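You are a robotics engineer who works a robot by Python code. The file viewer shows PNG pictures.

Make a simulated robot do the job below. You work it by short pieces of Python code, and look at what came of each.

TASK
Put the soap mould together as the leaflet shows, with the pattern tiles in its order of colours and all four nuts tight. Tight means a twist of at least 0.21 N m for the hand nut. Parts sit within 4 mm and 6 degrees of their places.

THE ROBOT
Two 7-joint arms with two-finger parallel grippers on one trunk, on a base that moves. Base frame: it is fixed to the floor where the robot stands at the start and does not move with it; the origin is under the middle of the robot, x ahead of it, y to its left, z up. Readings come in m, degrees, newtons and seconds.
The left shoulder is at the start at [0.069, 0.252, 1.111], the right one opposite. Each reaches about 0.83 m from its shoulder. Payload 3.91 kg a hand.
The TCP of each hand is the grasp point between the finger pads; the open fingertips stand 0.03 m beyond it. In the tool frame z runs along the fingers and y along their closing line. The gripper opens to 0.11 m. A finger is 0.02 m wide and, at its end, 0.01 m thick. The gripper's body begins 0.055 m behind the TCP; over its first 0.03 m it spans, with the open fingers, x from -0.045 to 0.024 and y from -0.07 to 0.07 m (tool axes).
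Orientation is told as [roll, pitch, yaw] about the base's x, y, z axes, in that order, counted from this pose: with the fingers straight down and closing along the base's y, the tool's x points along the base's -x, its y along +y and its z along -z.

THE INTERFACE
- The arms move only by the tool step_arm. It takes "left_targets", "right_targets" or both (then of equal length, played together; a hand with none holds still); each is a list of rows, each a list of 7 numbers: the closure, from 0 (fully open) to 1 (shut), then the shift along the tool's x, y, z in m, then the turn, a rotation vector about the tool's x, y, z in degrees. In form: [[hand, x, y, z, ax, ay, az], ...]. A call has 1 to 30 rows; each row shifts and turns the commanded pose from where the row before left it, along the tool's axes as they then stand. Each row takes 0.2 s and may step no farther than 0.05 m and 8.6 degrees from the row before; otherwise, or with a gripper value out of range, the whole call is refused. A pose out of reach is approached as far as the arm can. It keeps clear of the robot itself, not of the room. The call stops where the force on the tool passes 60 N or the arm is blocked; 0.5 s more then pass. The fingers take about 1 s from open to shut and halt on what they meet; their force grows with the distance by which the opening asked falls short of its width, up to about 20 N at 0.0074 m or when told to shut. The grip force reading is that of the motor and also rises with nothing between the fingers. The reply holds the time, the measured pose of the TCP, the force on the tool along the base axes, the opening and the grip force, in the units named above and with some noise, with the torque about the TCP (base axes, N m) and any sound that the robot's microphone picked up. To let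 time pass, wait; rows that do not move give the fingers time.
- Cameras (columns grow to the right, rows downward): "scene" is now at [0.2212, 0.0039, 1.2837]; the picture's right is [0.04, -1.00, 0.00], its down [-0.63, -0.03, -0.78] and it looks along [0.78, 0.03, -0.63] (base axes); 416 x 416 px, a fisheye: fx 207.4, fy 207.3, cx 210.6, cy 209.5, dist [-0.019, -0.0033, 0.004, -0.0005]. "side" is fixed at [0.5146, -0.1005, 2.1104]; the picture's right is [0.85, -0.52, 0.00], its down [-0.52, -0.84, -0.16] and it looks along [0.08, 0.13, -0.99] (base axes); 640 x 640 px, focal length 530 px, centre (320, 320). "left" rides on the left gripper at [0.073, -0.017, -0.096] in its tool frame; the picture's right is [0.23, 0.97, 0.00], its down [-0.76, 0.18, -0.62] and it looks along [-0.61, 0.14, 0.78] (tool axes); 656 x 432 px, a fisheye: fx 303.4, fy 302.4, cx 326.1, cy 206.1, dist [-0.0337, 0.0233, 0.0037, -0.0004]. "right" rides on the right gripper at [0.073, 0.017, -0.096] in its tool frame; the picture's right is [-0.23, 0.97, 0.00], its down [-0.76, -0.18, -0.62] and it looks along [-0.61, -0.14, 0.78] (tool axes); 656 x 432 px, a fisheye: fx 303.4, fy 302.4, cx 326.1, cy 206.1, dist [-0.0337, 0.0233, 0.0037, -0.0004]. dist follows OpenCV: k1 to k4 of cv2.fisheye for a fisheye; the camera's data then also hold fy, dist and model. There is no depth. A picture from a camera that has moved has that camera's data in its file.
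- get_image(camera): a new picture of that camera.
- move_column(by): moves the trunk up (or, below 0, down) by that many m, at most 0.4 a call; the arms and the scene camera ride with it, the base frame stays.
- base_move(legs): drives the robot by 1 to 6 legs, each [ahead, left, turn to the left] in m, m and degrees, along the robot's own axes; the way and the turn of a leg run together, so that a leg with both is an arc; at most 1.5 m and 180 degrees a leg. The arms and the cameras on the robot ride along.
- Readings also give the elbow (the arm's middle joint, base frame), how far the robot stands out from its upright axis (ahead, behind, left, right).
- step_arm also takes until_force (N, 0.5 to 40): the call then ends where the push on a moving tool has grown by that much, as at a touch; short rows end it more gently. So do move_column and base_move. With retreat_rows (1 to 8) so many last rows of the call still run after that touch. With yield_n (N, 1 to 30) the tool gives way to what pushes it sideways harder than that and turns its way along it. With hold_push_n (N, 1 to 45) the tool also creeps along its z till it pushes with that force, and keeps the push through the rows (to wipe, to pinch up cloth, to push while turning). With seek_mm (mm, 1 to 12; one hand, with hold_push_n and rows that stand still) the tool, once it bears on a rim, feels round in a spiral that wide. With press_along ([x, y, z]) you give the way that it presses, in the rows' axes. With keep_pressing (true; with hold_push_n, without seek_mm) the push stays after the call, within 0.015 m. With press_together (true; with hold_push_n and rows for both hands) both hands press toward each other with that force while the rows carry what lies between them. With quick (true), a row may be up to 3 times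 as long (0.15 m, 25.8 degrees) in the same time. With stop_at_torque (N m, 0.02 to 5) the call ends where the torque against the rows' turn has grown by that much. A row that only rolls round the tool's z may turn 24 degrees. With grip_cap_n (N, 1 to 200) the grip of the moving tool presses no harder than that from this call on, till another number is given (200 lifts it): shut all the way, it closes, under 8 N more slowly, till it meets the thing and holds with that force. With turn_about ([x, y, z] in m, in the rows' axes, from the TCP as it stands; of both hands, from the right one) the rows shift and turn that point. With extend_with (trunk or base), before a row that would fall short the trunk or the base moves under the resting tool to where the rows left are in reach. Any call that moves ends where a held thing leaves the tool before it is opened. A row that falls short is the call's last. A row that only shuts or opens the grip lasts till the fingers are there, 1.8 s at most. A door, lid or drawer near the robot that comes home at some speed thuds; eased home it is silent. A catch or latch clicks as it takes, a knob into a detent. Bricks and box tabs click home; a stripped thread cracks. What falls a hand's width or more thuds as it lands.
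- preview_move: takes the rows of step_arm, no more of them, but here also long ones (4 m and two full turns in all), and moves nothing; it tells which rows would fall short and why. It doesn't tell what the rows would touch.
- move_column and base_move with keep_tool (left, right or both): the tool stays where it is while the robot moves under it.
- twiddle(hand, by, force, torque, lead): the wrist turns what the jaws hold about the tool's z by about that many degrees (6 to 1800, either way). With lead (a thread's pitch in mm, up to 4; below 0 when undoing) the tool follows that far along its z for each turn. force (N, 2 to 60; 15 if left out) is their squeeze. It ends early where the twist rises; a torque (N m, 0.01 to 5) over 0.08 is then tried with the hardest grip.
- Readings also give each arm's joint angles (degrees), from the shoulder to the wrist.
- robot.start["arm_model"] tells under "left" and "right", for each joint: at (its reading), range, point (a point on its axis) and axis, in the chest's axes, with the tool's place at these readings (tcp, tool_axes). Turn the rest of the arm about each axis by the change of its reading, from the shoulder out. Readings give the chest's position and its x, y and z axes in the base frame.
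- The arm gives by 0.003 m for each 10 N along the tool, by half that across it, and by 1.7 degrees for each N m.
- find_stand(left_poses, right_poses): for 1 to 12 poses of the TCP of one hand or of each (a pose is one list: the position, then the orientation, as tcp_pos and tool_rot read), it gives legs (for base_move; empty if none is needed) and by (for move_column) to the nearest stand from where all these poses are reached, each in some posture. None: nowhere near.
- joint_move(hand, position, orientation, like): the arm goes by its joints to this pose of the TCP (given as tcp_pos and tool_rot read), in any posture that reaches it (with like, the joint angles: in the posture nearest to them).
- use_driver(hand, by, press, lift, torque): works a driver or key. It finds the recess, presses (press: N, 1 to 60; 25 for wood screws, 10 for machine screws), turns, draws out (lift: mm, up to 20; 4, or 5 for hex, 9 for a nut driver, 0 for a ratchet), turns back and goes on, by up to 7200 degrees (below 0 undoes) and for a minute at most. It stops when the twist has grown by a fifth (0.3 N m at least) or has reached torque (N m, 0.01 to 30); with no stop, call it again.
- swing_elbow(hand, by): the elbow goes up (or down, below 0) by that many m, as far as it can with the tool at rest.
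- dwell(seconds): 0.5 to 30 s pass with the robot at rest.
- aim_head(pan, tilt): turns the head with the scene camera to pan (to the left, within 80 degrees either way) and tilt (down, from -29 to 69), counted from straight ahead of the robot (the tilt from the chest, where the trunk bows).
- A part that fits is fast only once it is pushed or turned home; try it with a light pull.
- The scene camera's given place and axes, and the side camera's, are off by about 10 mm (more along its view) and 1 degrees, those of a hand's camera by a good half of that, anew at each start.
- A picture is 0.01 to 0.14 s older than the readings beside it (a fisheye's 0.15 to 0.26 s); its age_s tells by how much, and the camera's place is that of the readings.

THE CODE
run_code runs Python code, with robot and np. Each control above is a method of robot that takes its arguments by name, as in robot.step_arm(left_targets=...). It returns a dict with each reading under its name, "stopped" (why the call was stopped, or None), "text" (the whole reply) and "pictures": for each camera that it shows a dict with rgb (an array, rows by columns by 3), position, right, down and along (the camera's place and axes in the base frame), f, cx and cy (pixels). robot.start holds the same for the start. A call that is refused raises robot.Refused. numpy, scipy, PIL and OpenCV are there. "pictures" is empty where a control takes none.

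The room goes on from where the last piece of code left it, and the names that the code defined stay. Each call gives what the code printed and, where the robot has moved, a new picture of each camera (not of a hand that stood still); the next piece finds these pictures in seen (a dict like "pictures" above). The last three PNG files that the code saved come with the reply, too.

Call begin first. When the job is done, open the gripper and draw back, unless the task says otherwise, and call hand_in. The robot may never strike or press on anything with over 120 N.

Request:
begin()

```text
The code runs in /workdir/runs/start0.
clock: 0.0
left_tcp_pos: [0.4173, 0.3573, 1.1145]
left_tool_rot: [0.0, -0.1, 0.0]
left_contact_force: [0.2, -1.0, -0.4]
left_moment: [0.02, 0.02, 0.05]
left_opening: 0.1102
left_grasp_force: 0.0
left_joint angles: [10.7, 123.8, 34.4, 110.9, 124.1, -89.1, 36.2]
left_elbow: [0.1525, 0.5196, 1.2912]
right_tcp_pos: [0.4136, -0.1232, 1.1952]
right_tool_rot: [0.0, 0.0, 0.0]
right_contact_force: [-0.1, 0.8, -0.5]
right_moment: [0.01, -0.03, 0.02]
right_opening: 0.1102
right_grasp_force: 0.0
right_joint angles: [142.5, 28.6, -70.3, 99.3, -61.9, 115.2, -99.1]
right_elbow: [0.3454, -0.3868, 1.2405]
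trunk travel left (down, up): [-0.375, 0.139]
robot x, y, heading: [0.0019, -0.0015, -0.2]
stands out: [0.47, 0.3, 0.6, 0.459]
chest position: [0.0527, -0.001, 1.1211]
chest axes: [[0.8749, 0.0, -0.4843], [0.0, 1.0, 0.0], [0.4843, 0.0, 0.8749]]
head pan, tilt: [2.3, 39.1]
at 0 s; pictures: scene, right, left, side
```

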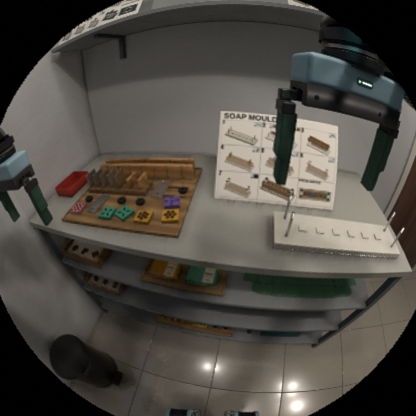

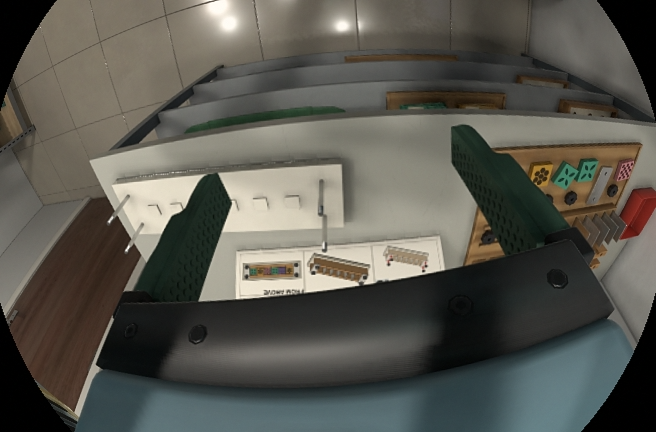

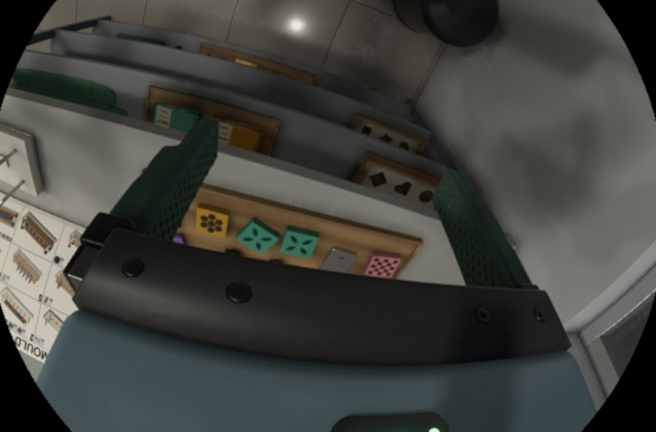

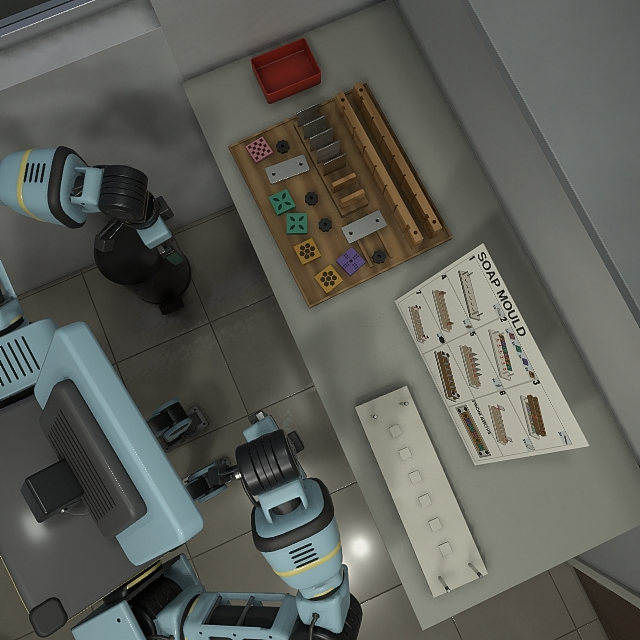

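```python
from PIL import Image
import cv2, os, json
print(robot.start.keys())
print(robot.start["arm_model"])
P=robot.start["pictures"]
for k,v in P.items():
    print(k,{kk:(vv if kk!='rgb' else vv.shape) for kk,vv in v.items()})
def crop(p,x0,y0,x1,y1,s,name):
    im=Image.fromarray(p['rgb'] if isinstance(p,dict) else p).crop((x0,y0,x1,y1))
    im=im.resize((int((x1-x0)*s),int((y1-y0)*s)),Image.BICUBIC); im.save(name); return im
crop(P['side'],220,30,470,320,4,'a.png')
crop(P['side'],380,230,600,480,4,'b.png')
crop(P['scene'],200,100,350,220,7,'c.png')
```

```text
dict_keys(['stopped', 'text', 'clock', 'left_tcp_pos', 'left_tool_rot', 'left_contact_force', 'left_moment', 'left_opening', 'left_grasp_force', 'left_joint angles', 'left_elbow', 'right_tcp_pos', 'right_tool_rot', 'right_contact_force', 'right_moment', 'right_opening', 'right_grasp_force', 'right_joint angles', 'right_elbow', 'trunk travel left (down, up)', 'robot x, y, heading', 'stands out', 'chest position', 'chest axes', 'head pan, tilt', 'pictures', 'arm_model'])
{'left': {'at': [10.66, 123.8, 34.42, 110.93, 124.06, -89.12, 36.19], 'range': [[-66.0, 170.0], [-23.0, 147.0], [-147.0, 147.0], [2.0, 144.0], [-164.0, 164.0], [-115.0, 115.0], [-172.0, 172.0]], 'point': [[0.02, 0.182, 0.0], [0.02, 0.252, 0.0], [0.0097, 0.335, 0.0546], [0.0075, 0.5191, 0.2004], [0.0824, 0.481, 0.2594], [0.2313, 0.3576, 0.3385], [0.258, 0.3576, 0.2904]], 'axis': [[0.0, -1.0, 0.0], [0.9828, 0.0, 0.1849], [0.1029, -0.831, -0.5467], [0.6823, 0.4588, -0.5692], [-0.7128, 0.5905, -0.3784], [-0.5167, -0.807, -0.2859], [-0.4851, 0.0008, 0.8745]], 'slides': [False, False, False, False, False, False, False], 'tcp': [0.3235, 0.3575, 0.1724], 'tool_axes': [[-0.8745, 0.0001, -0.4851], [0.0005, 1.0, -0.0007], [0.4851, -0.0008, -0.8745]]}, 'right':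 {'at': [142.51, 28.59, -70.29, 99.33, -61.9, 115.16, -99.07], 'range': [[-66.0, 170.0], [-23.0, 147.0], [-147.0, 147.0], [2.0, 144.0], [-164.0, 164.0], [-115.0, 115.0], [-172.0, 172.0]], 'point': [[0.02, -0.182, 0.0], [0.02, -0.252, 0.0], [0.0734, -0.2998, 0.0696], [0.198, -0.3865, 0.2488], [0.206, -0.3088, 0.3156], [0.1892, -0.1222, 0.408], [0.2159, -0.1222, 0.3599]], 'axis': [[0.0, -1.0, 0.0], [0.7935, 0.0, -0.6086], [0.5343, -0.4786, 0.6967], [-0.8452, -0.2961, 0.4448], [-0.0802, 0.8933, 0.4423], [-0.8642, 0.1588, -0.4774], [0.4837, 0.0008, -0.8752]], 'slides': [False, False, False, False, False, False, False], 'tcp': [0.2811, -0.1221, 0.2417], 'tool_axes': [[-0.8752, 0.0012, -0.4837], [0.0006, 1.0, 0.0012], [0.4837, 0.0008, -0.8752]]}}
scene {'position': array([0.2212, 0.0039, 1.2837]), 'right': array([ 0.041 , -0.9992,  0.    ]), 'down': array([-0.6301, -0.0259, -0.7761]), 'along': array([ 0.7754,  0.0318, -0.6306]), 'f': 207.4, 'cx': 210.6, 'cy': 209.5, 'fy': 207.3, 'dist': array([-0.019 , -0.0033,  0.004 , -0.0005]), 'model': 'fisheye', 'age_s': 0.193, 'rgb': (416, 416, 3)}
right {'position': array([ 0.3429, -0.104 ,  1.2923]), 'right': array([ 2.282e-01,  9.736e-01, -4.000e-04]), 'down': array([ 0.762 , -0.1784,  0.6225]), 'along': array([ 0.606 , -0.1424, -0.7826]), 'f': 303.4, 'cx': 326.1, 'cy': 206.1, 'fy': 302.4, 'dist': array([-0.0337,  0.0233,  0.0037, -0.0004]), 'model': 'fisheye', 'age_s': 0.215, 'rgb': (432, 656, 3)}
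left {'position': array([0.3454, 0.3393, 1.2104]), 'right': array([-0.2277,  0.9738, -0.0034]), 'down': array([0.7605, 0.18  , 0.6239]), 'along': array([ 0.608 ,  0.1395, -0.7815]), 'f': 303.4, 'cx': 326.1, 'cy': 206.1, 'fy': 302.4, 'dist': array([-0.0337,  0.0233,  0.0037, -0.0004]), 'model': 'fisheye', 'age_s': 0.234, 'rgb': (432, 656, 3)}
side {'position': array([ 0.5146, -0.1005,  2.1104]), 'right': array([ 0.8516, -0.5242,  0.    ]), 'down': array([-0.5177, -0.8412, -0.156 ]), 'along': array([ 0.0818,  0.1329, -0.9878]), 'f': 530.0, 'cx': 320.0, 'cy': 320.0, 'age_s': 0.091, 'rgb': (640, 640, 3)}
at 0 s; pictures: a.png, b.png, c.png
```

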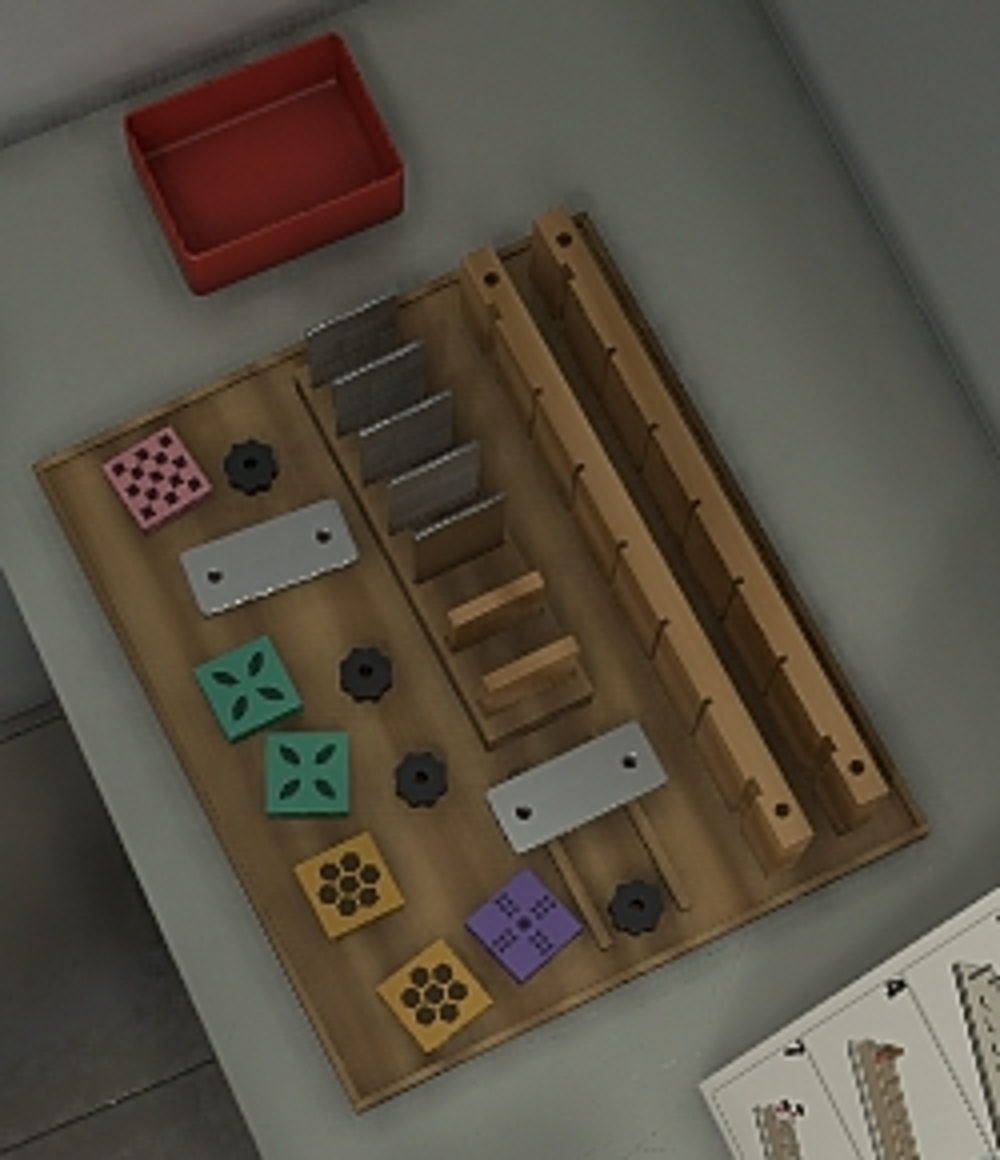

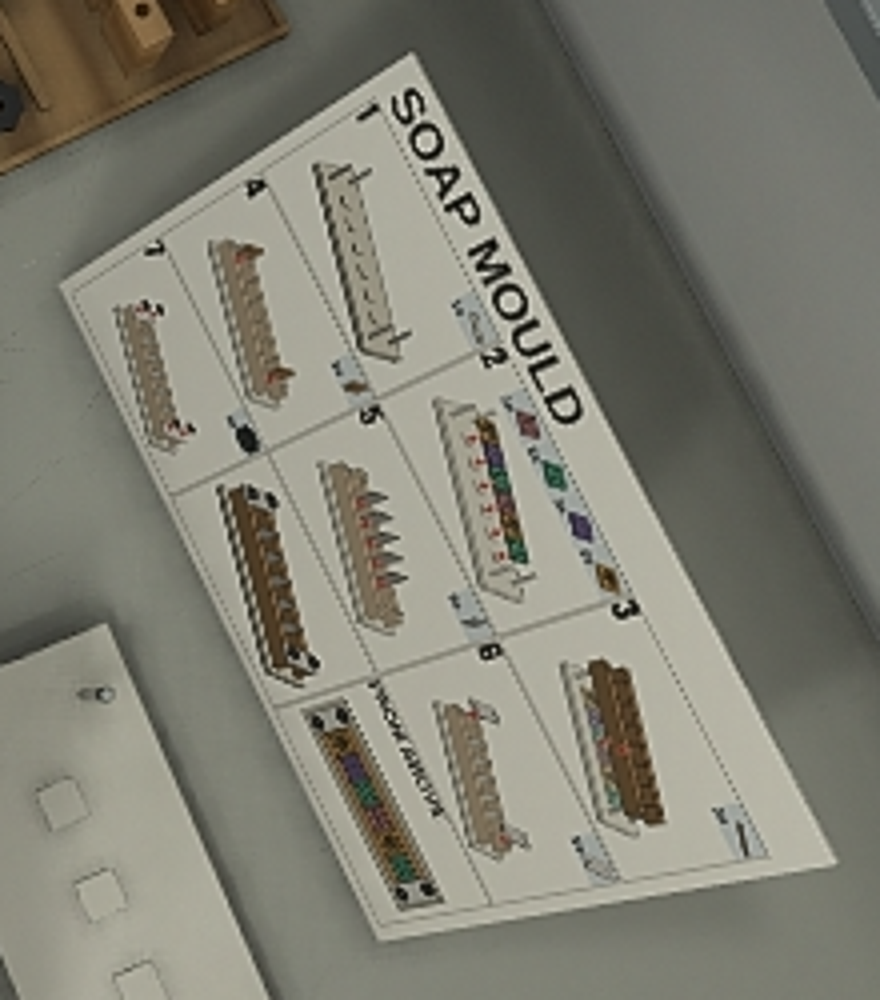

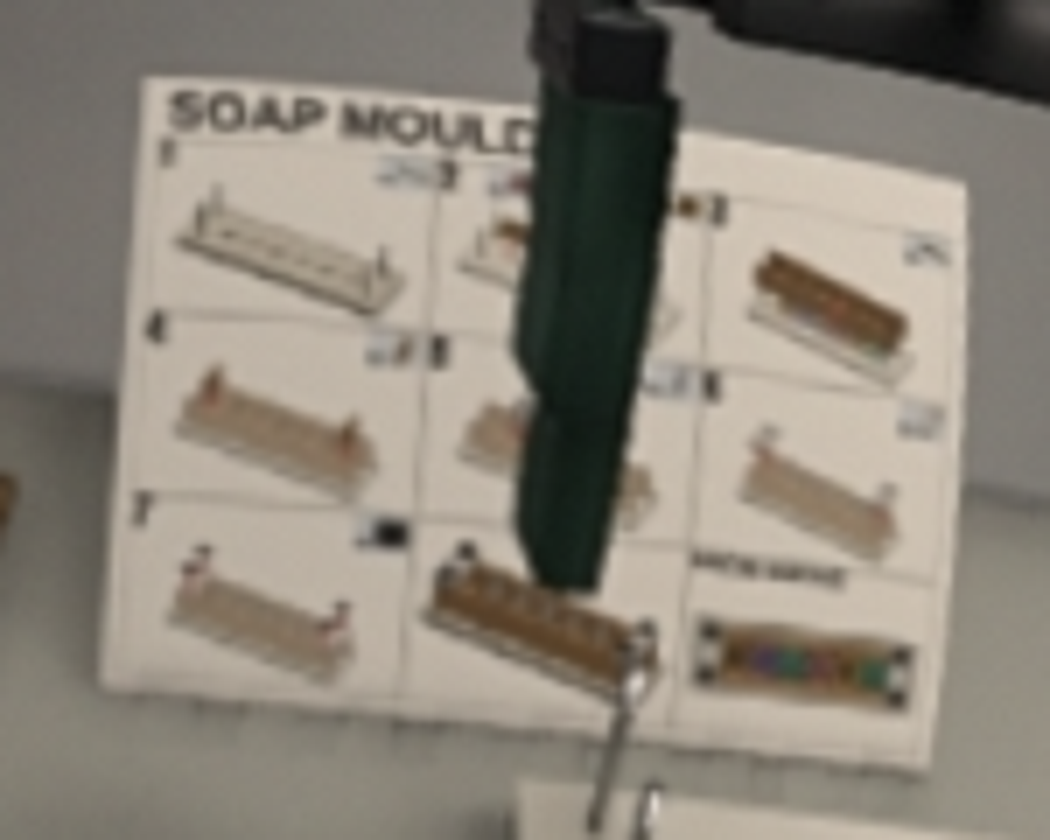

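```python
from scipy.spatial.transform import Rotation as Rot
from scipy.optimize import least_squares
np.set_printoptions(precision=4,suppress=True,linewidth=160)
R0=np.diag([-1.,1,-1])
def rpy2R(rpy): return Rot.from_euler('xyz',rpy,degrees=True).as_matrix()@R0
def R2rpy(R): return Rot.from_matrix(R@R0.T).as_euler('xyz',degrees=True)
def camR(p): return np.array([p['right'],p['down'],p['along']]).T
def ray_c(p,u,v):
    fx=p['f'];fy=p.get('fy',fx)
    x=(u-p['cx'])/fx;y=(v-p['cy'])/fy
    if p.get('model')=='fisheye':
        td=np.hypot(x,y);k=p['dist'];t=td
        for i in range(20):
            f=t*(1+k[0]*t**2+k[1]*t**4+k[2]*t**6+k[3]*t**8)-td
            df=1+3*k[0]*t**2+5*k[1]*t**4+7*k[2]*t**6+9*k[3]*t**8
            t-=f/df
        s=np.sin(t)/max(td,1e-9)
        d=np.array([x*s,y*s,np.cos(t)])
    else:
        d=np.array([x,y,1.]);d/=np.linalg.norm(d)
    return d
def ray(p,u,v): return np.array(p['position']),camR(p)@ray_c(p,u,v)
def proj_c(p,c):
    c=np.asarray(c,float)
    fx=p['f'];fy=p.get('fy',fx)
    if p.get('model')=='fisheye':
        r=np.hypot(c[...,0],c[...,1]);t=np.arctan2(r,c[...,2]);k=p['dist']
        td=t*(1+k[0]*t**2+k[1]*t**4+k[2]*t**6+k[3]*t**8)
        s=td/np.maximum(r,1e-9)
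        return np.stack([p['cx']+fx*c[...,0]*s,p['cy']+fy*c[...,1]*s],-1)
    return np.stack([p['cx']+fx*c[...,0]/c[...,2],p['cy']+fy*c[...,1]/c[...,2]],-1)
def proj(p,X): return proj_c(p,(np.asarray(X,float)-p['position'])@camR(p))
def onz(p,u,v,z):
    o,d=ray(p,u,v);return o+d*(z-o[2])/d[2]
def tri(obs):
    A=np.zeros((3,3));b=np.zeros(3)
    for p,u,v in obs:
        o,d=ray(p,u,v);M=np.eye(3)-np.outer(d,d);A+=M;b+=M@o
    X=np.linalg.solve(A,b)
    return X,[np.round(proj(p,X)-[u,v],1) for p,u,v in obs]
print('pink',tri([(P['side'],259,150),(P['left'],383,265),(P['scene'],79,208),(P['right'],626,170)]))
print('yellow',tri([(P['side'],306,251),(P['left'],212,220),(P['scene'],143,215),(P['right'],541,174)]))
print('base corner',tri([(P['side'],356,406),(P['scene'],274,241),(P['right'],342,163)]))
print('base corner',tri([(P['side'],406,386),(P['scene'],275,212),(P['right'],344,228)]))
print('base corner',tri([(P['side'],436,598),(P['scene'],405,252),(P['right'],112,183)]))
print('leaflet BL',tri([(P['side'],395,301),(P['scene'],214,198),(P['right'],441,235)]))
print('leaflet BR',tri([(P['side'],475,465),(P['scene'],333,210),(P['right'],236,250)]))
print('leaflet TL',tri([(P['side'],483,243),(P['scene'],220,111)]))
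print('leaflet TR',tri([(P['side'],589,446),(P['scene'],338,126)]))
print('table corner',tri([(P['side'],422,629),(P['scene'],411,272),(P['right'],90,160)]))
print(robot.start['text'])
```

```text
pink (array([0.7076, 0.5143, 0.8829]), [array([-2.9, -2.2]), array([-4.3,  1.5]), array([-1.9, -0.8]), array([-4.2, -1.4])])
yellow (array([0.6731, 0.2315, 0.8844]), [array([-2.3, -2.1]), array([-2.4,  3.3]), array([-0.7,  0.8]), array([-3.7, -0.5])])
base corner (array([ 0.5797, -0.1431,  0.8904]), [array([-1.8, -1.3]), array([-1.7,  0.3]), array([-5.4,  2.4])])
base corner (array([ 0.7014, -0.1661,  0.8952]), [array([-1., -1.]), array([-2.2, -1.4]), array([-5.8, -1.1])])
base corner (array([ 0.5012, -0.5811,  0.9015]), [array([-3.1,  3.5]), array([-6.1,  0.2]), array([-7.5,  3.8])])
leaflet BL (array([0.7901, 0.0185, 0.8751]), [array([-2.5, -2.1]), array([-0.8, -0.8]), array([-5. ,  0.3])])
leaflet BR (array([ 0.7398, -0.401 ,  0.8739]), [array([-0.7,  0.4]), array([-2.6, -0. ]), array([-4.2,  1.1])])
leaflet TL (array([ 0.9385, -0.0021,  1.1344]), [array([-0.9, -1.5]), array([1. , 0.1])])
leaflet TR (array([ 0.8824, -0.4176,  1.1426]), [array([0.2, 1.6]), array([-0.7, -0.2])])
table corner (array([ 0.4451, -0.6333,  0.8628]), [array([-1.1,  2.2]), array([-3.1, -0.8]), array([-3.6, -0.1])])
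clock: 0.0
left_tcp_pos: [0.4173, 0.3573, 1.1145]
left_tool_rot: [0.0, -0.1, 0.0]
left_contact_force: [0.2, -1.0, -0.4]
left_moment: [0.02, 0.02, 0.05]
left_opening: 0.1102
left_grasp_force: 0.0
left_joint angles: [10.7, 123.8, 34.4, 110.9, 124.1, -89.1, 36.2]
left_elbow: [0.1525, 0.5196, 1.2912]
right_tcp_pos: [0.4136, -0.1232, 1.1952]
right_tool_rot: [0.0, 0.0, 0.0]
right_contact_force: [-0.1, 0.8, -0.5]
right_moment: [0.01, -0.03, 0.02]
right_opening: 0.1102
right_grasp_force: 0.0
right_joint angles: [142.5, 28.6, -70.3, 99.3, -61.9, 115.2, -99.1]
right_elbow: [0.3454, -0.3868, 1.2405]
trunk travel left (down, up): [-0.375, 0.139]
robot x, y, heading: [0.0019, -0.0015, -0.2]
stands out: [0.47, 0.3, 0.6, 0.459]
chest position: [0.0527, -0.001, 1.1211]
chest axes: [[0.8749, 0.0, -0.4843], [0.0, 1.0, 0.0], [0.4843, 0.0, 0.8749]]
head pan, tilt: [2.3, 39.1]
at 0 s; pictures: none, as the robot has not moved
```

```python
S=dict(robot.start)
GR={'left':0.0,'right':0.0}
def upd(r):
    global S
    for k,v in r.items():
        if k not in('pictures',): S[k]=v
    return r
def pose(h): return np.array(S[h+'_tcp_pos'],float),rpy2R(S[h+'_tool_rot'])
def mkrows(p0,Ra,p1,Rb,g,step=0.03,astep=6.0,n=None):
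    p0=np.array(p0,float);p1=np.array(p1,float)
    rv=Rot.from_matrix(Ra.T@Rb).as_rotvec()
    if n is None: n=int(max(1,np.ceil(np.linalg.norm(p1-p0)/step-1e-9),np.ceil(np.degrees(np.linalg.norm(rv))/astep-1e-9)))
    rows=[];R=Ra.copy();dR=Rot.from_rotvec(rv/n).as_matrix()
    for i in range(n):
        d=R.T@(p1-p0)/n
        rows.append([float(g),*map(float,d),*map(float,np.degrees(rv/n))]);R=R@dR
    return rows
def brief(h,r=None):
    r=r or S
    print(h,'t',r.get('clock'),'pos',np.array(r[h+'_tcp_pos']),'rot',r[h+'_tool_rot'],'F',r[h+'_contact_force'],'M',r[h+'_moment'],'open',r[h+'_opening'],'gf',r[h+'_grasp_force'],'stop',r.get('stopped'))
def asR(R): 
    R=np.array(R,float); return rpy2R(R) if R.shape==(3,) else R
def prev(h,p,R):
    p0,Ra=pose(h);rows=mkrows(p0,Ra,p,asR(R),GR[h],step=0.05,astep=8.5)
    if len(rows)>30: rows=mkrows(p0,Ra,p,asR(R),GR[h],n=30)
    r=robot.preview_move(**{h+'_targets':rows});print(r['text']);return r
prev('right',[0.66,-0.19,1.06],[0,-40,-8])
prev('right',[0.62,-0.19,1.07],[0,-40,-8])
r=robot.get_image(camera='right');print(r.keys());print(r['text'])
```

```text
every row is in reach
every row is in reach
dict_keys(['stopped', 'text', 'taken', 'pictures'])
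taken
at 0 s; pictures: scene, side
```

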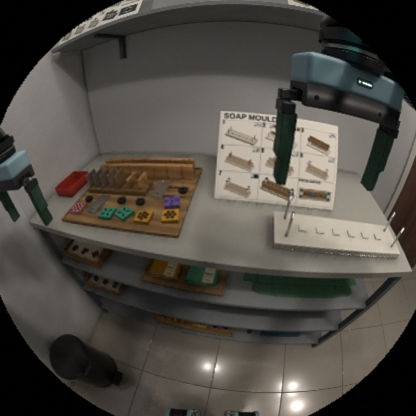

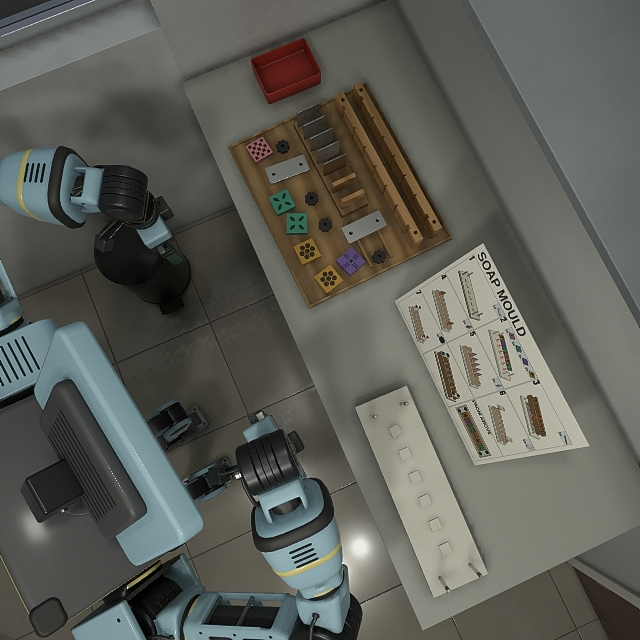

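```python
def go(h,p=None,R=None,g=None,step=0.03,astep=6.0,hold=0,quiet=False,**kw):
    p0,Ra=pose(h)
    if p is None:p=p0
    Rb=Ra if R is None else asR(R)
    if g is not None: GR[h]=g
    rows=mkrows(p0,Ra,p,Rb,GR[h],step,astep)+[[GR[h],0,0,0,0,0,0]]*hold
    for i in range(0,len(rows),30):
        r=upd(robot.step_arm(**{h+'_targets':rows[i:i+30]},**kw))
        if r['stopped']: break
    if not quiet or r['stopped']: brief(h,r)
    return r
import time
LOG=[]
def snap(cam,wait=True):
    if wait: upd(robot.dwell(seconds=0.5))
    p=robot.get_image(camera=cam)['pictures'][cam]
    p=dict(p)
    if cam in('left','right'):
        p['tcp'],p['R']=pose(cam)
    p['cam']=cam;p['id']=len(LOG)
    LOG.append(p);return p
r=go('right',[0.70,-0.20,1.10],[0,-40,-8])
print(r['text'])
p=snap('right')
crop(p,0,0,656,300,2.2,'a.png')
```

```text
right t 2.9 pos [ 0.6996 -0.199   1.1014] rot [0.1, -39.8, -8.2] F [0.2, -0.9, -0.1] M [-0.03, -0.01, 0.0] open 0.1102 gf 0.1 stop None
clock: 2.9
left_tcp_pos: [0.417, 0.3574, 1.1146]
left_tool_rot: [0.0, -0.1, 0.0]
left_contact_force: [0.4, -0.2, 1.0]
left_moment: [-0.02, 0.01, -0.01]
left_opening: 0.1102
left_grasp_force: 0.1
left_joint angles: [10.5, 123.8, 34.3, 111.0, 124.0, -89.0, 36.2]
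left_elbow: [0.1562, 0.5192, 1.2932]
right_tcp_pos: [0.6996, -0.199, 1.1014]
right_tool_rot: [0.1, -39.8, -8.2]
right_contact_force: [0.2, -0.9, -0.1]
right_moment: [-0.03, -0.01, 0.0]
right_opening: 0.1102
right_grasp_force: 0.1
right_joint angles: [136.0, 29.9, -93.8, 78.6, -110.0, 75.8, -120.9]
right_elbow: [0.356, -0.3913, 1.1992]
right joints allow a turn about the tool's z of: [320.0, -50.0]
trunk travel left (down, up): [-0.375, 0.139]
robot x, y, heading: [0.0019, -0.0015, -0.2]
stands out: [0.735, 0.299, 0.6, 0.462]
chest position: [0.0524, -0.0002, 1.1219]
chest axes: [[0.8758, 0.0, -0.4827], [0.0, 1.0, -0.0001], [0.4827, 0.0001, 0.8758]]
head pan, tilt: [2.4, 39.1]
at 3 s; pictures: scene, right, side, a.png
```

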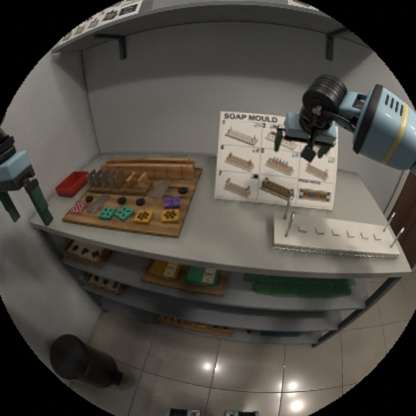

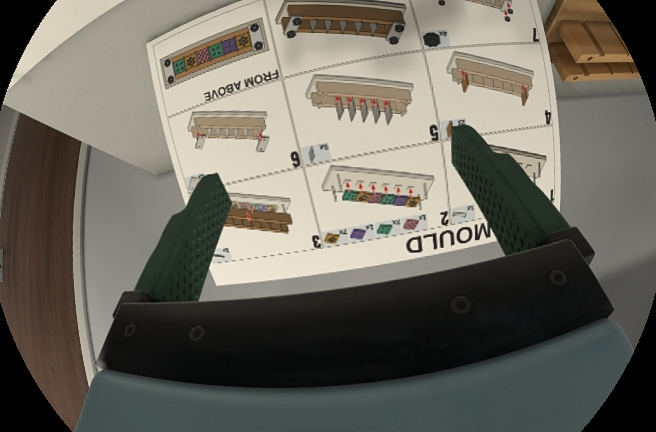

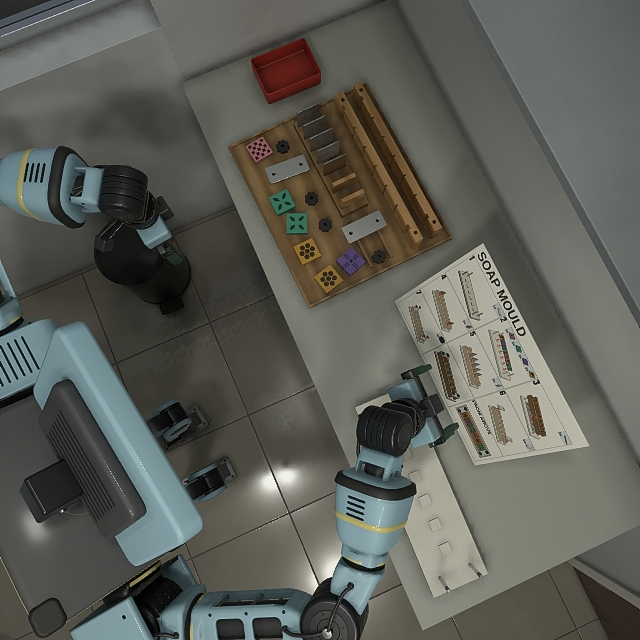

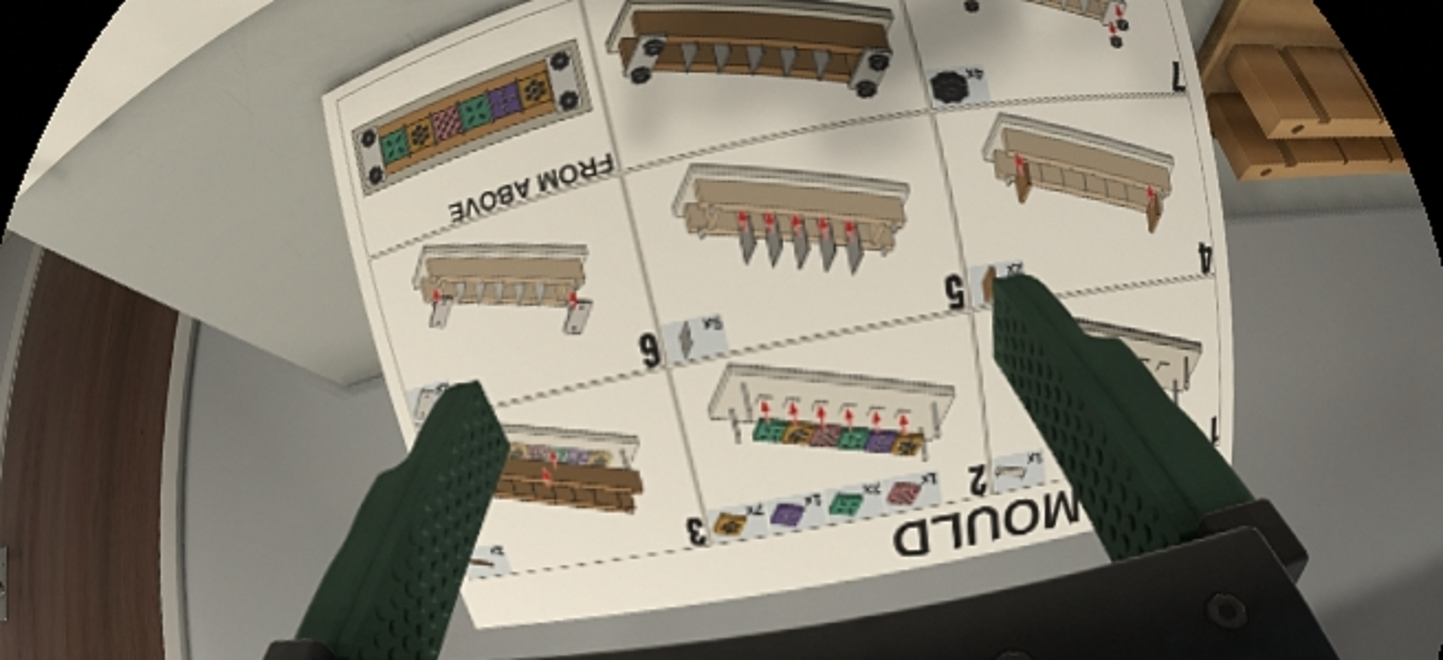

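```python
def warp(p,o,ex,ey,w,h,res):
    # picture of plane: origin o (top-left), ex to right, ey down
    xs=(np.arange(int(w/res))+.5)*res;ys=(np.arange(int(h/res))+.5)*res
    X=np.array(o)+xs[None,:,None]*np.array(ex)+ys[:,None,None]*np.array(ey)
    uv=proj(p,X).astype(np.float32)
    return cv2.remap(p['rgb'],uv[...,0],uv[...,1],cv2.INTER_CUBIC)
TL=np.array([0.9385,-0.0021,1.1344]);TR=np.array([0.8824,-0.4176,1.1426]);BL=np.array([0.7901,0.0185,0.8751])
ex=(TR-TL)/np.linalg.norm(TR-TL);ey=(BL-TL);ey-=ex*(ex@ey);ey/=np.linalg.norm(ey)
go('right',[0.775,-0.30,1.085],[0,-40,-8]);pa=snap('right')
go('right',[0.79,-0.19,1.11],[0,-45,-8]);pb=snap('right')
go('right',[0.76,-0.33,1.05],[0,-15,-8]);pc=snap('right')
for q,n in((pa,'a'),(pb,'b'),(pc,'c')):
    Image.fromarray(warp(q,TL-0.01*ex-0.01*ey,ex,ey,0.44,0.32,0.00035)).save(n+'.png')
```

```text
right t 4.8 pos [ 0.7772 -0.3006  1.0857] rot [0.2, -40.0, -8.3] F [-0.9, -1.1, 0.0] M [-0.04, -0.04, 0.01] open 0.1102 gf 0.1 stop None
right t 6.5 pos [ 0.7899 -0.1896  1.1086] rot [-0.3, -44.8, -7.9] F [-1.2, 0.7, -0.3] M [-0.01, 0.03, -0.01] open 0.1102 gf 0.1 stop None
right t 8.4 pos [ 0.7645 -0.3031  1.0618] rot [0.2, -20.7, -7.8] F [-0.2, -1.0, 0.2] M [-0.01, 0.0, 0.02] open 0.1102 gf 0.0 stop None
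at 9 s; pictures: scene, right, side, a.png, b.png, c.png
```

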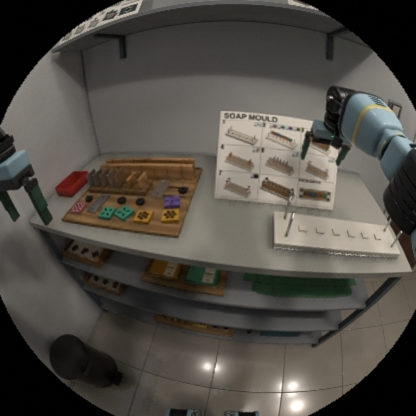

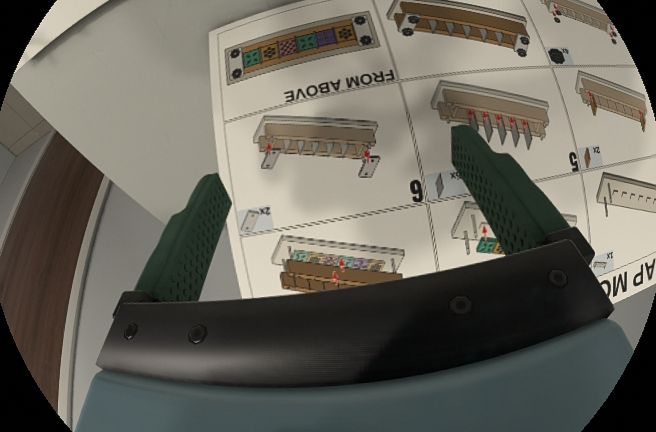

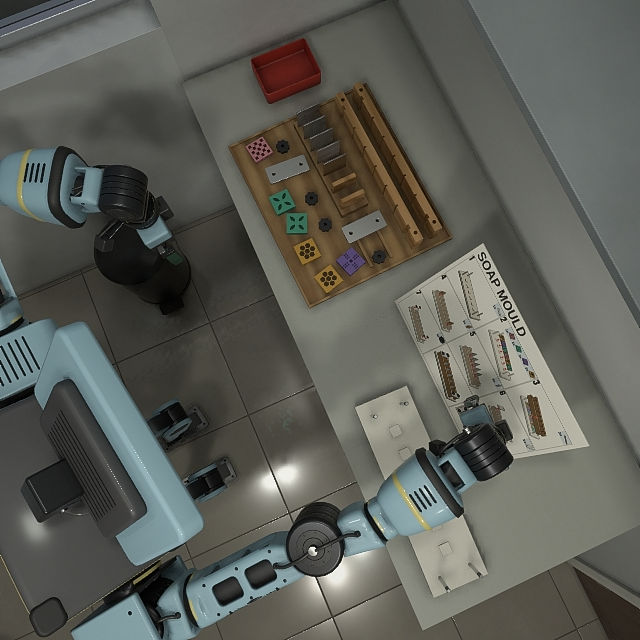

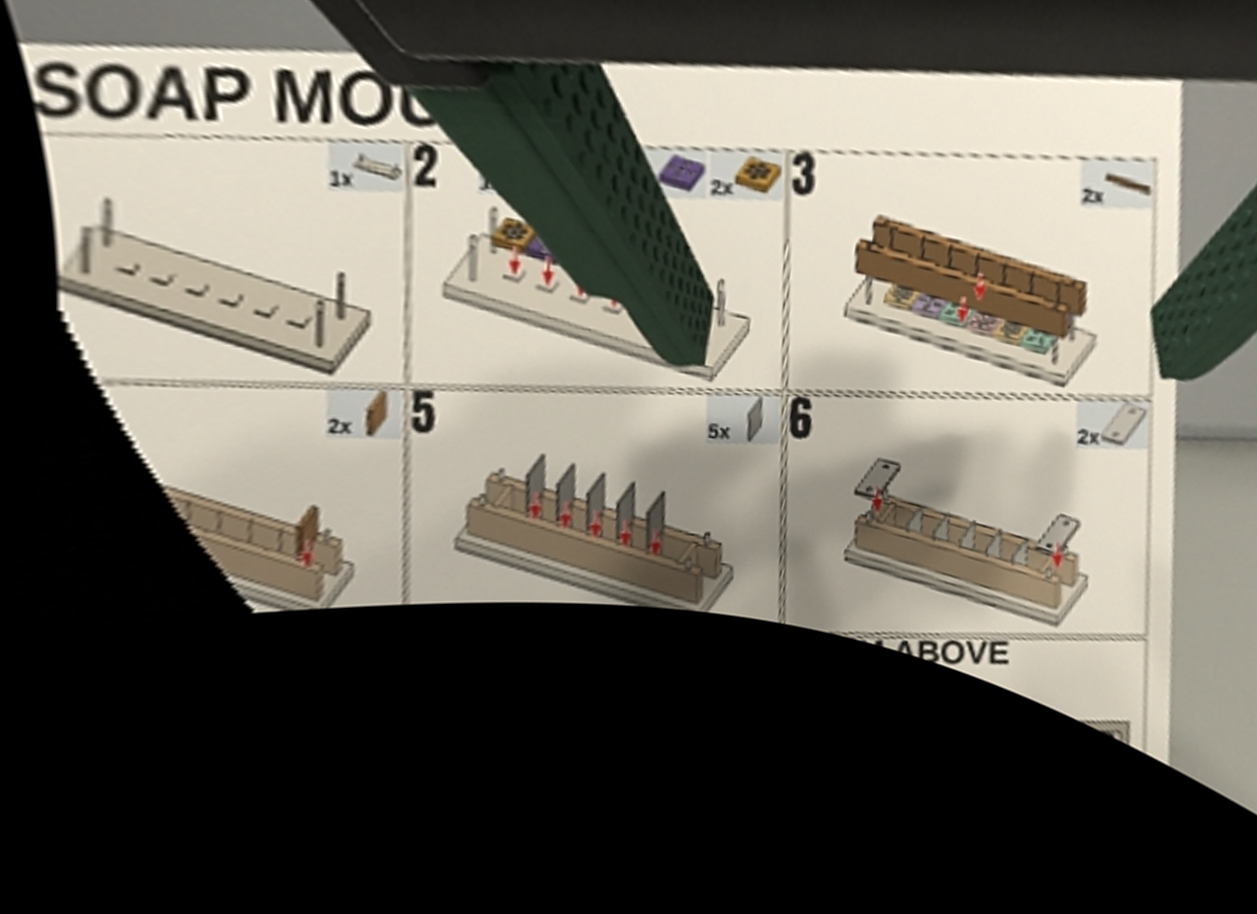

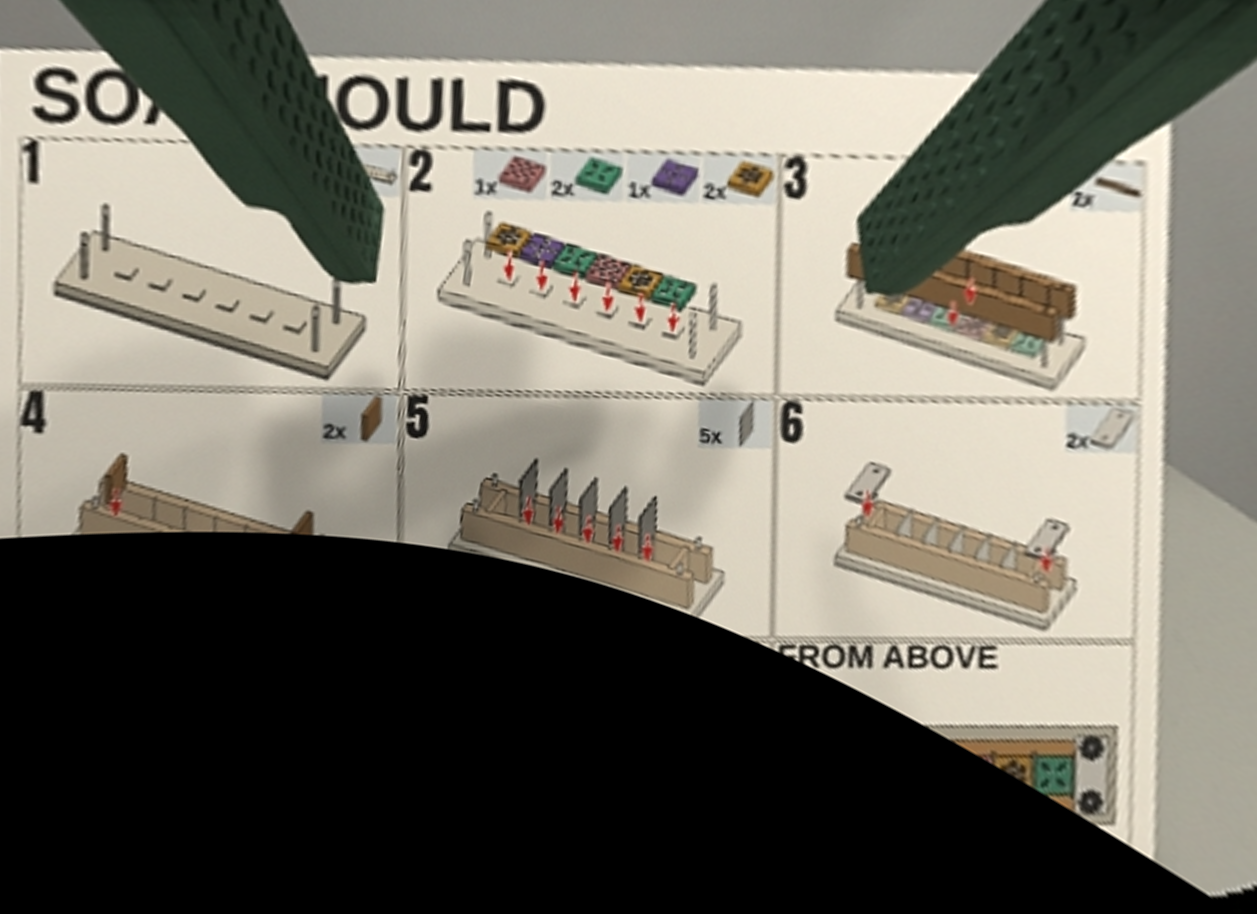

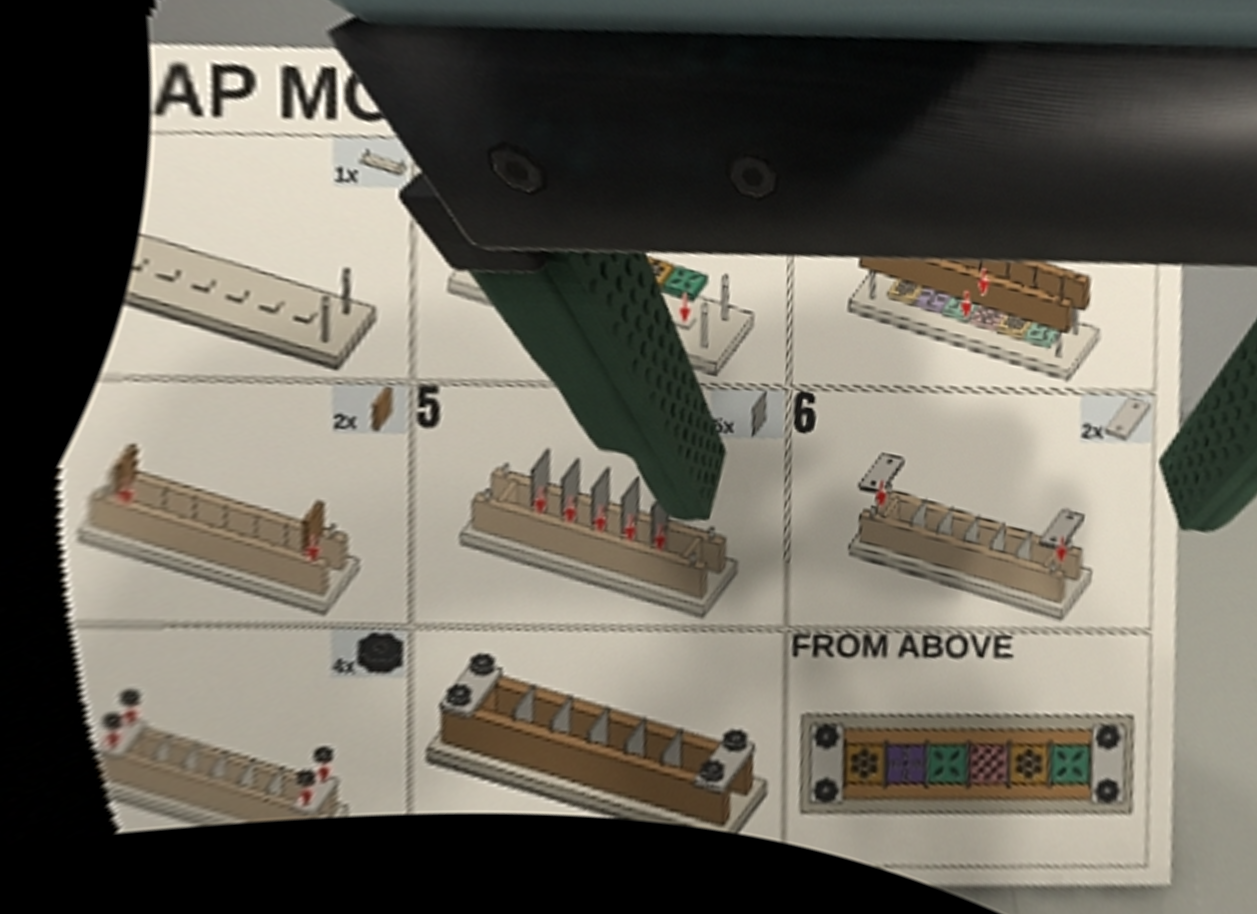

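```python
go('right',[0.62,-0.30,1.15],[0,-10,-8])
r=go('right',[0.42,-0.30,1.17],[0,0,0]);print(r['text'])
for uv in [(205,420),(232,468),(190,280),(170,310),(100,260)]:
    print(uv,onz(P['side'],*uv,0.05))
print('table corner left',onz(P['side'],184,79,0.87),onz(P['side'],395,0,0.87))
ims=[]
for pan,tilt in((-75,30),(75,30),(0,69)):
    upd(robot.aim_head(pan=pan,tilt=tilt));ims.append(snap('scene'))
Image.fromarray(np.hstack([q['rgb'] for q in ims])).resize((1872,624),Image.BICUBIC).save('a.png')
upd(robot.aim_head(pan=0,tilt=40))
L=[]
for i in range(8):
    r=upd(robot.dwell(seconds=0.5));L.append(list(r['right_tcp_pos'])+list(r['right_tool_rot'])+list(r['robot x, y, heading']))
print(np.array(L))
```

```text
right t 11.0 pos [ 0.6194 -0.301   1.1484] rot [0.1, -9.9, -7.9] F [0.9, 0.0, 0.2] M [-0.01, -0.01, 0.0] open 0.1102 gf 0.1 stop None
right t 12.8 pos [ 0.4202 -0.2987  1.1695] rot [0.0, -0.2, -0.4] F [-0.4, 0.8, -0.4] M [-0.01, 0.0, 0.05] open 0.1102 gf 0.1 stop None
clock: 12.8
left_tcp_pos: [0.4171, 0.3572, 1.1146]
left_tool_rot: [-0.1, -0.1, 0.0]
left_contact_force: [0.0, 0.0, 0.5]
left_moment: [0.0, 0.02, 0.01]
left_opening: 0.1102
left_grasp_force: 0.1
left_joint angles: [10.7, 123.8, 34.4, 110.9, 124.1, -89.2, 36.2]
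left_elbow: [0.1546, 0.5188, 1.2936]
right_tcp_pos: [0.4202, -0.2987, 1.1695]
right_tool_rot: [0.0, -0.2, -0.4]
right_contact_force: [-0.4, 0.8, -0.4]
right_moment: [-0.01, 0.0, 0.05]
right_opening: 0.1102
right_grasp_force: 0.1
right_joint angles: [149.0, 56.3, -83.0, 106.2, -63.2, 114.8, -122.6]
right_elbow: [0.2472, -0.5104, 1.2168]
right joints allow a turn about the tool's z of: [300.0, -50.0]
trunk travel left (down, up): [-0.375, 0.139]
robot x, y, heading: [0.0019, -0.0015, -0.2]
stands out: [0.471, 0.3, 0.6, 0.583]
chest position: [0.0516, 0.0001, 1.1205]
chest axes: [[0.8747, 0.0001, -0.4846], [0.0, 1.0, 0.0001], [0.4846, 0.0, 0.8747]]
head pan, tilt: [2.3, 39.1]
(205, 420) [0.1082 0.0776 0.05  ]
(232, 468) [ 0.1067 -0.1304  0.05  ]
(190, 280) [0.3288 0.5855 0.05  ]
(170, 310) [0.2019 0.5211 0.05  ]
(100, 260) [0.062  0.8461 0.05  ]
table corner left [0.6481 0.7788 0.87  ] [1.2293 0.686  0.87  ]
[[ 0.4209 -0.2986  1.1697  0.      0.1    -0.5     0.0019 -0.0015 -0.2   ]
 [ 0.4209 -0.2986  1.1697  0.      0.1    -0.5     0.0019 -0.0015 -0.2   ]
 [ 0.4209 -0.2986  1.1697  0.      0.1    -0.5     0.0019 -0.0015 -0.2   ]
 [ 0.421  -0.2986  1.1697  0.      0.1    -0.5     0.0019 -0.0015 -0.2   ]
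 [ 0.421  -0.2986  1.1697  0.      0.1    -0.5     0.0019 -0.0015 -0.2   ]
 [ 0.421  -0.2986  1.1697  0.      0.1    -0.5     0.0019 -0.0015 -0.2   ]
 [ 0.4209 -0.2986  1.1697  0.      0.1    -0.5     0.0019 -0.0015 -0.2   ]
 [ 0.4209 -0.2986  1.1697  0.      0.1    -0.5     0.0019 -0.0015 -0.2   ]]
at 26 s; pictures: scene, right, side, a.png
```

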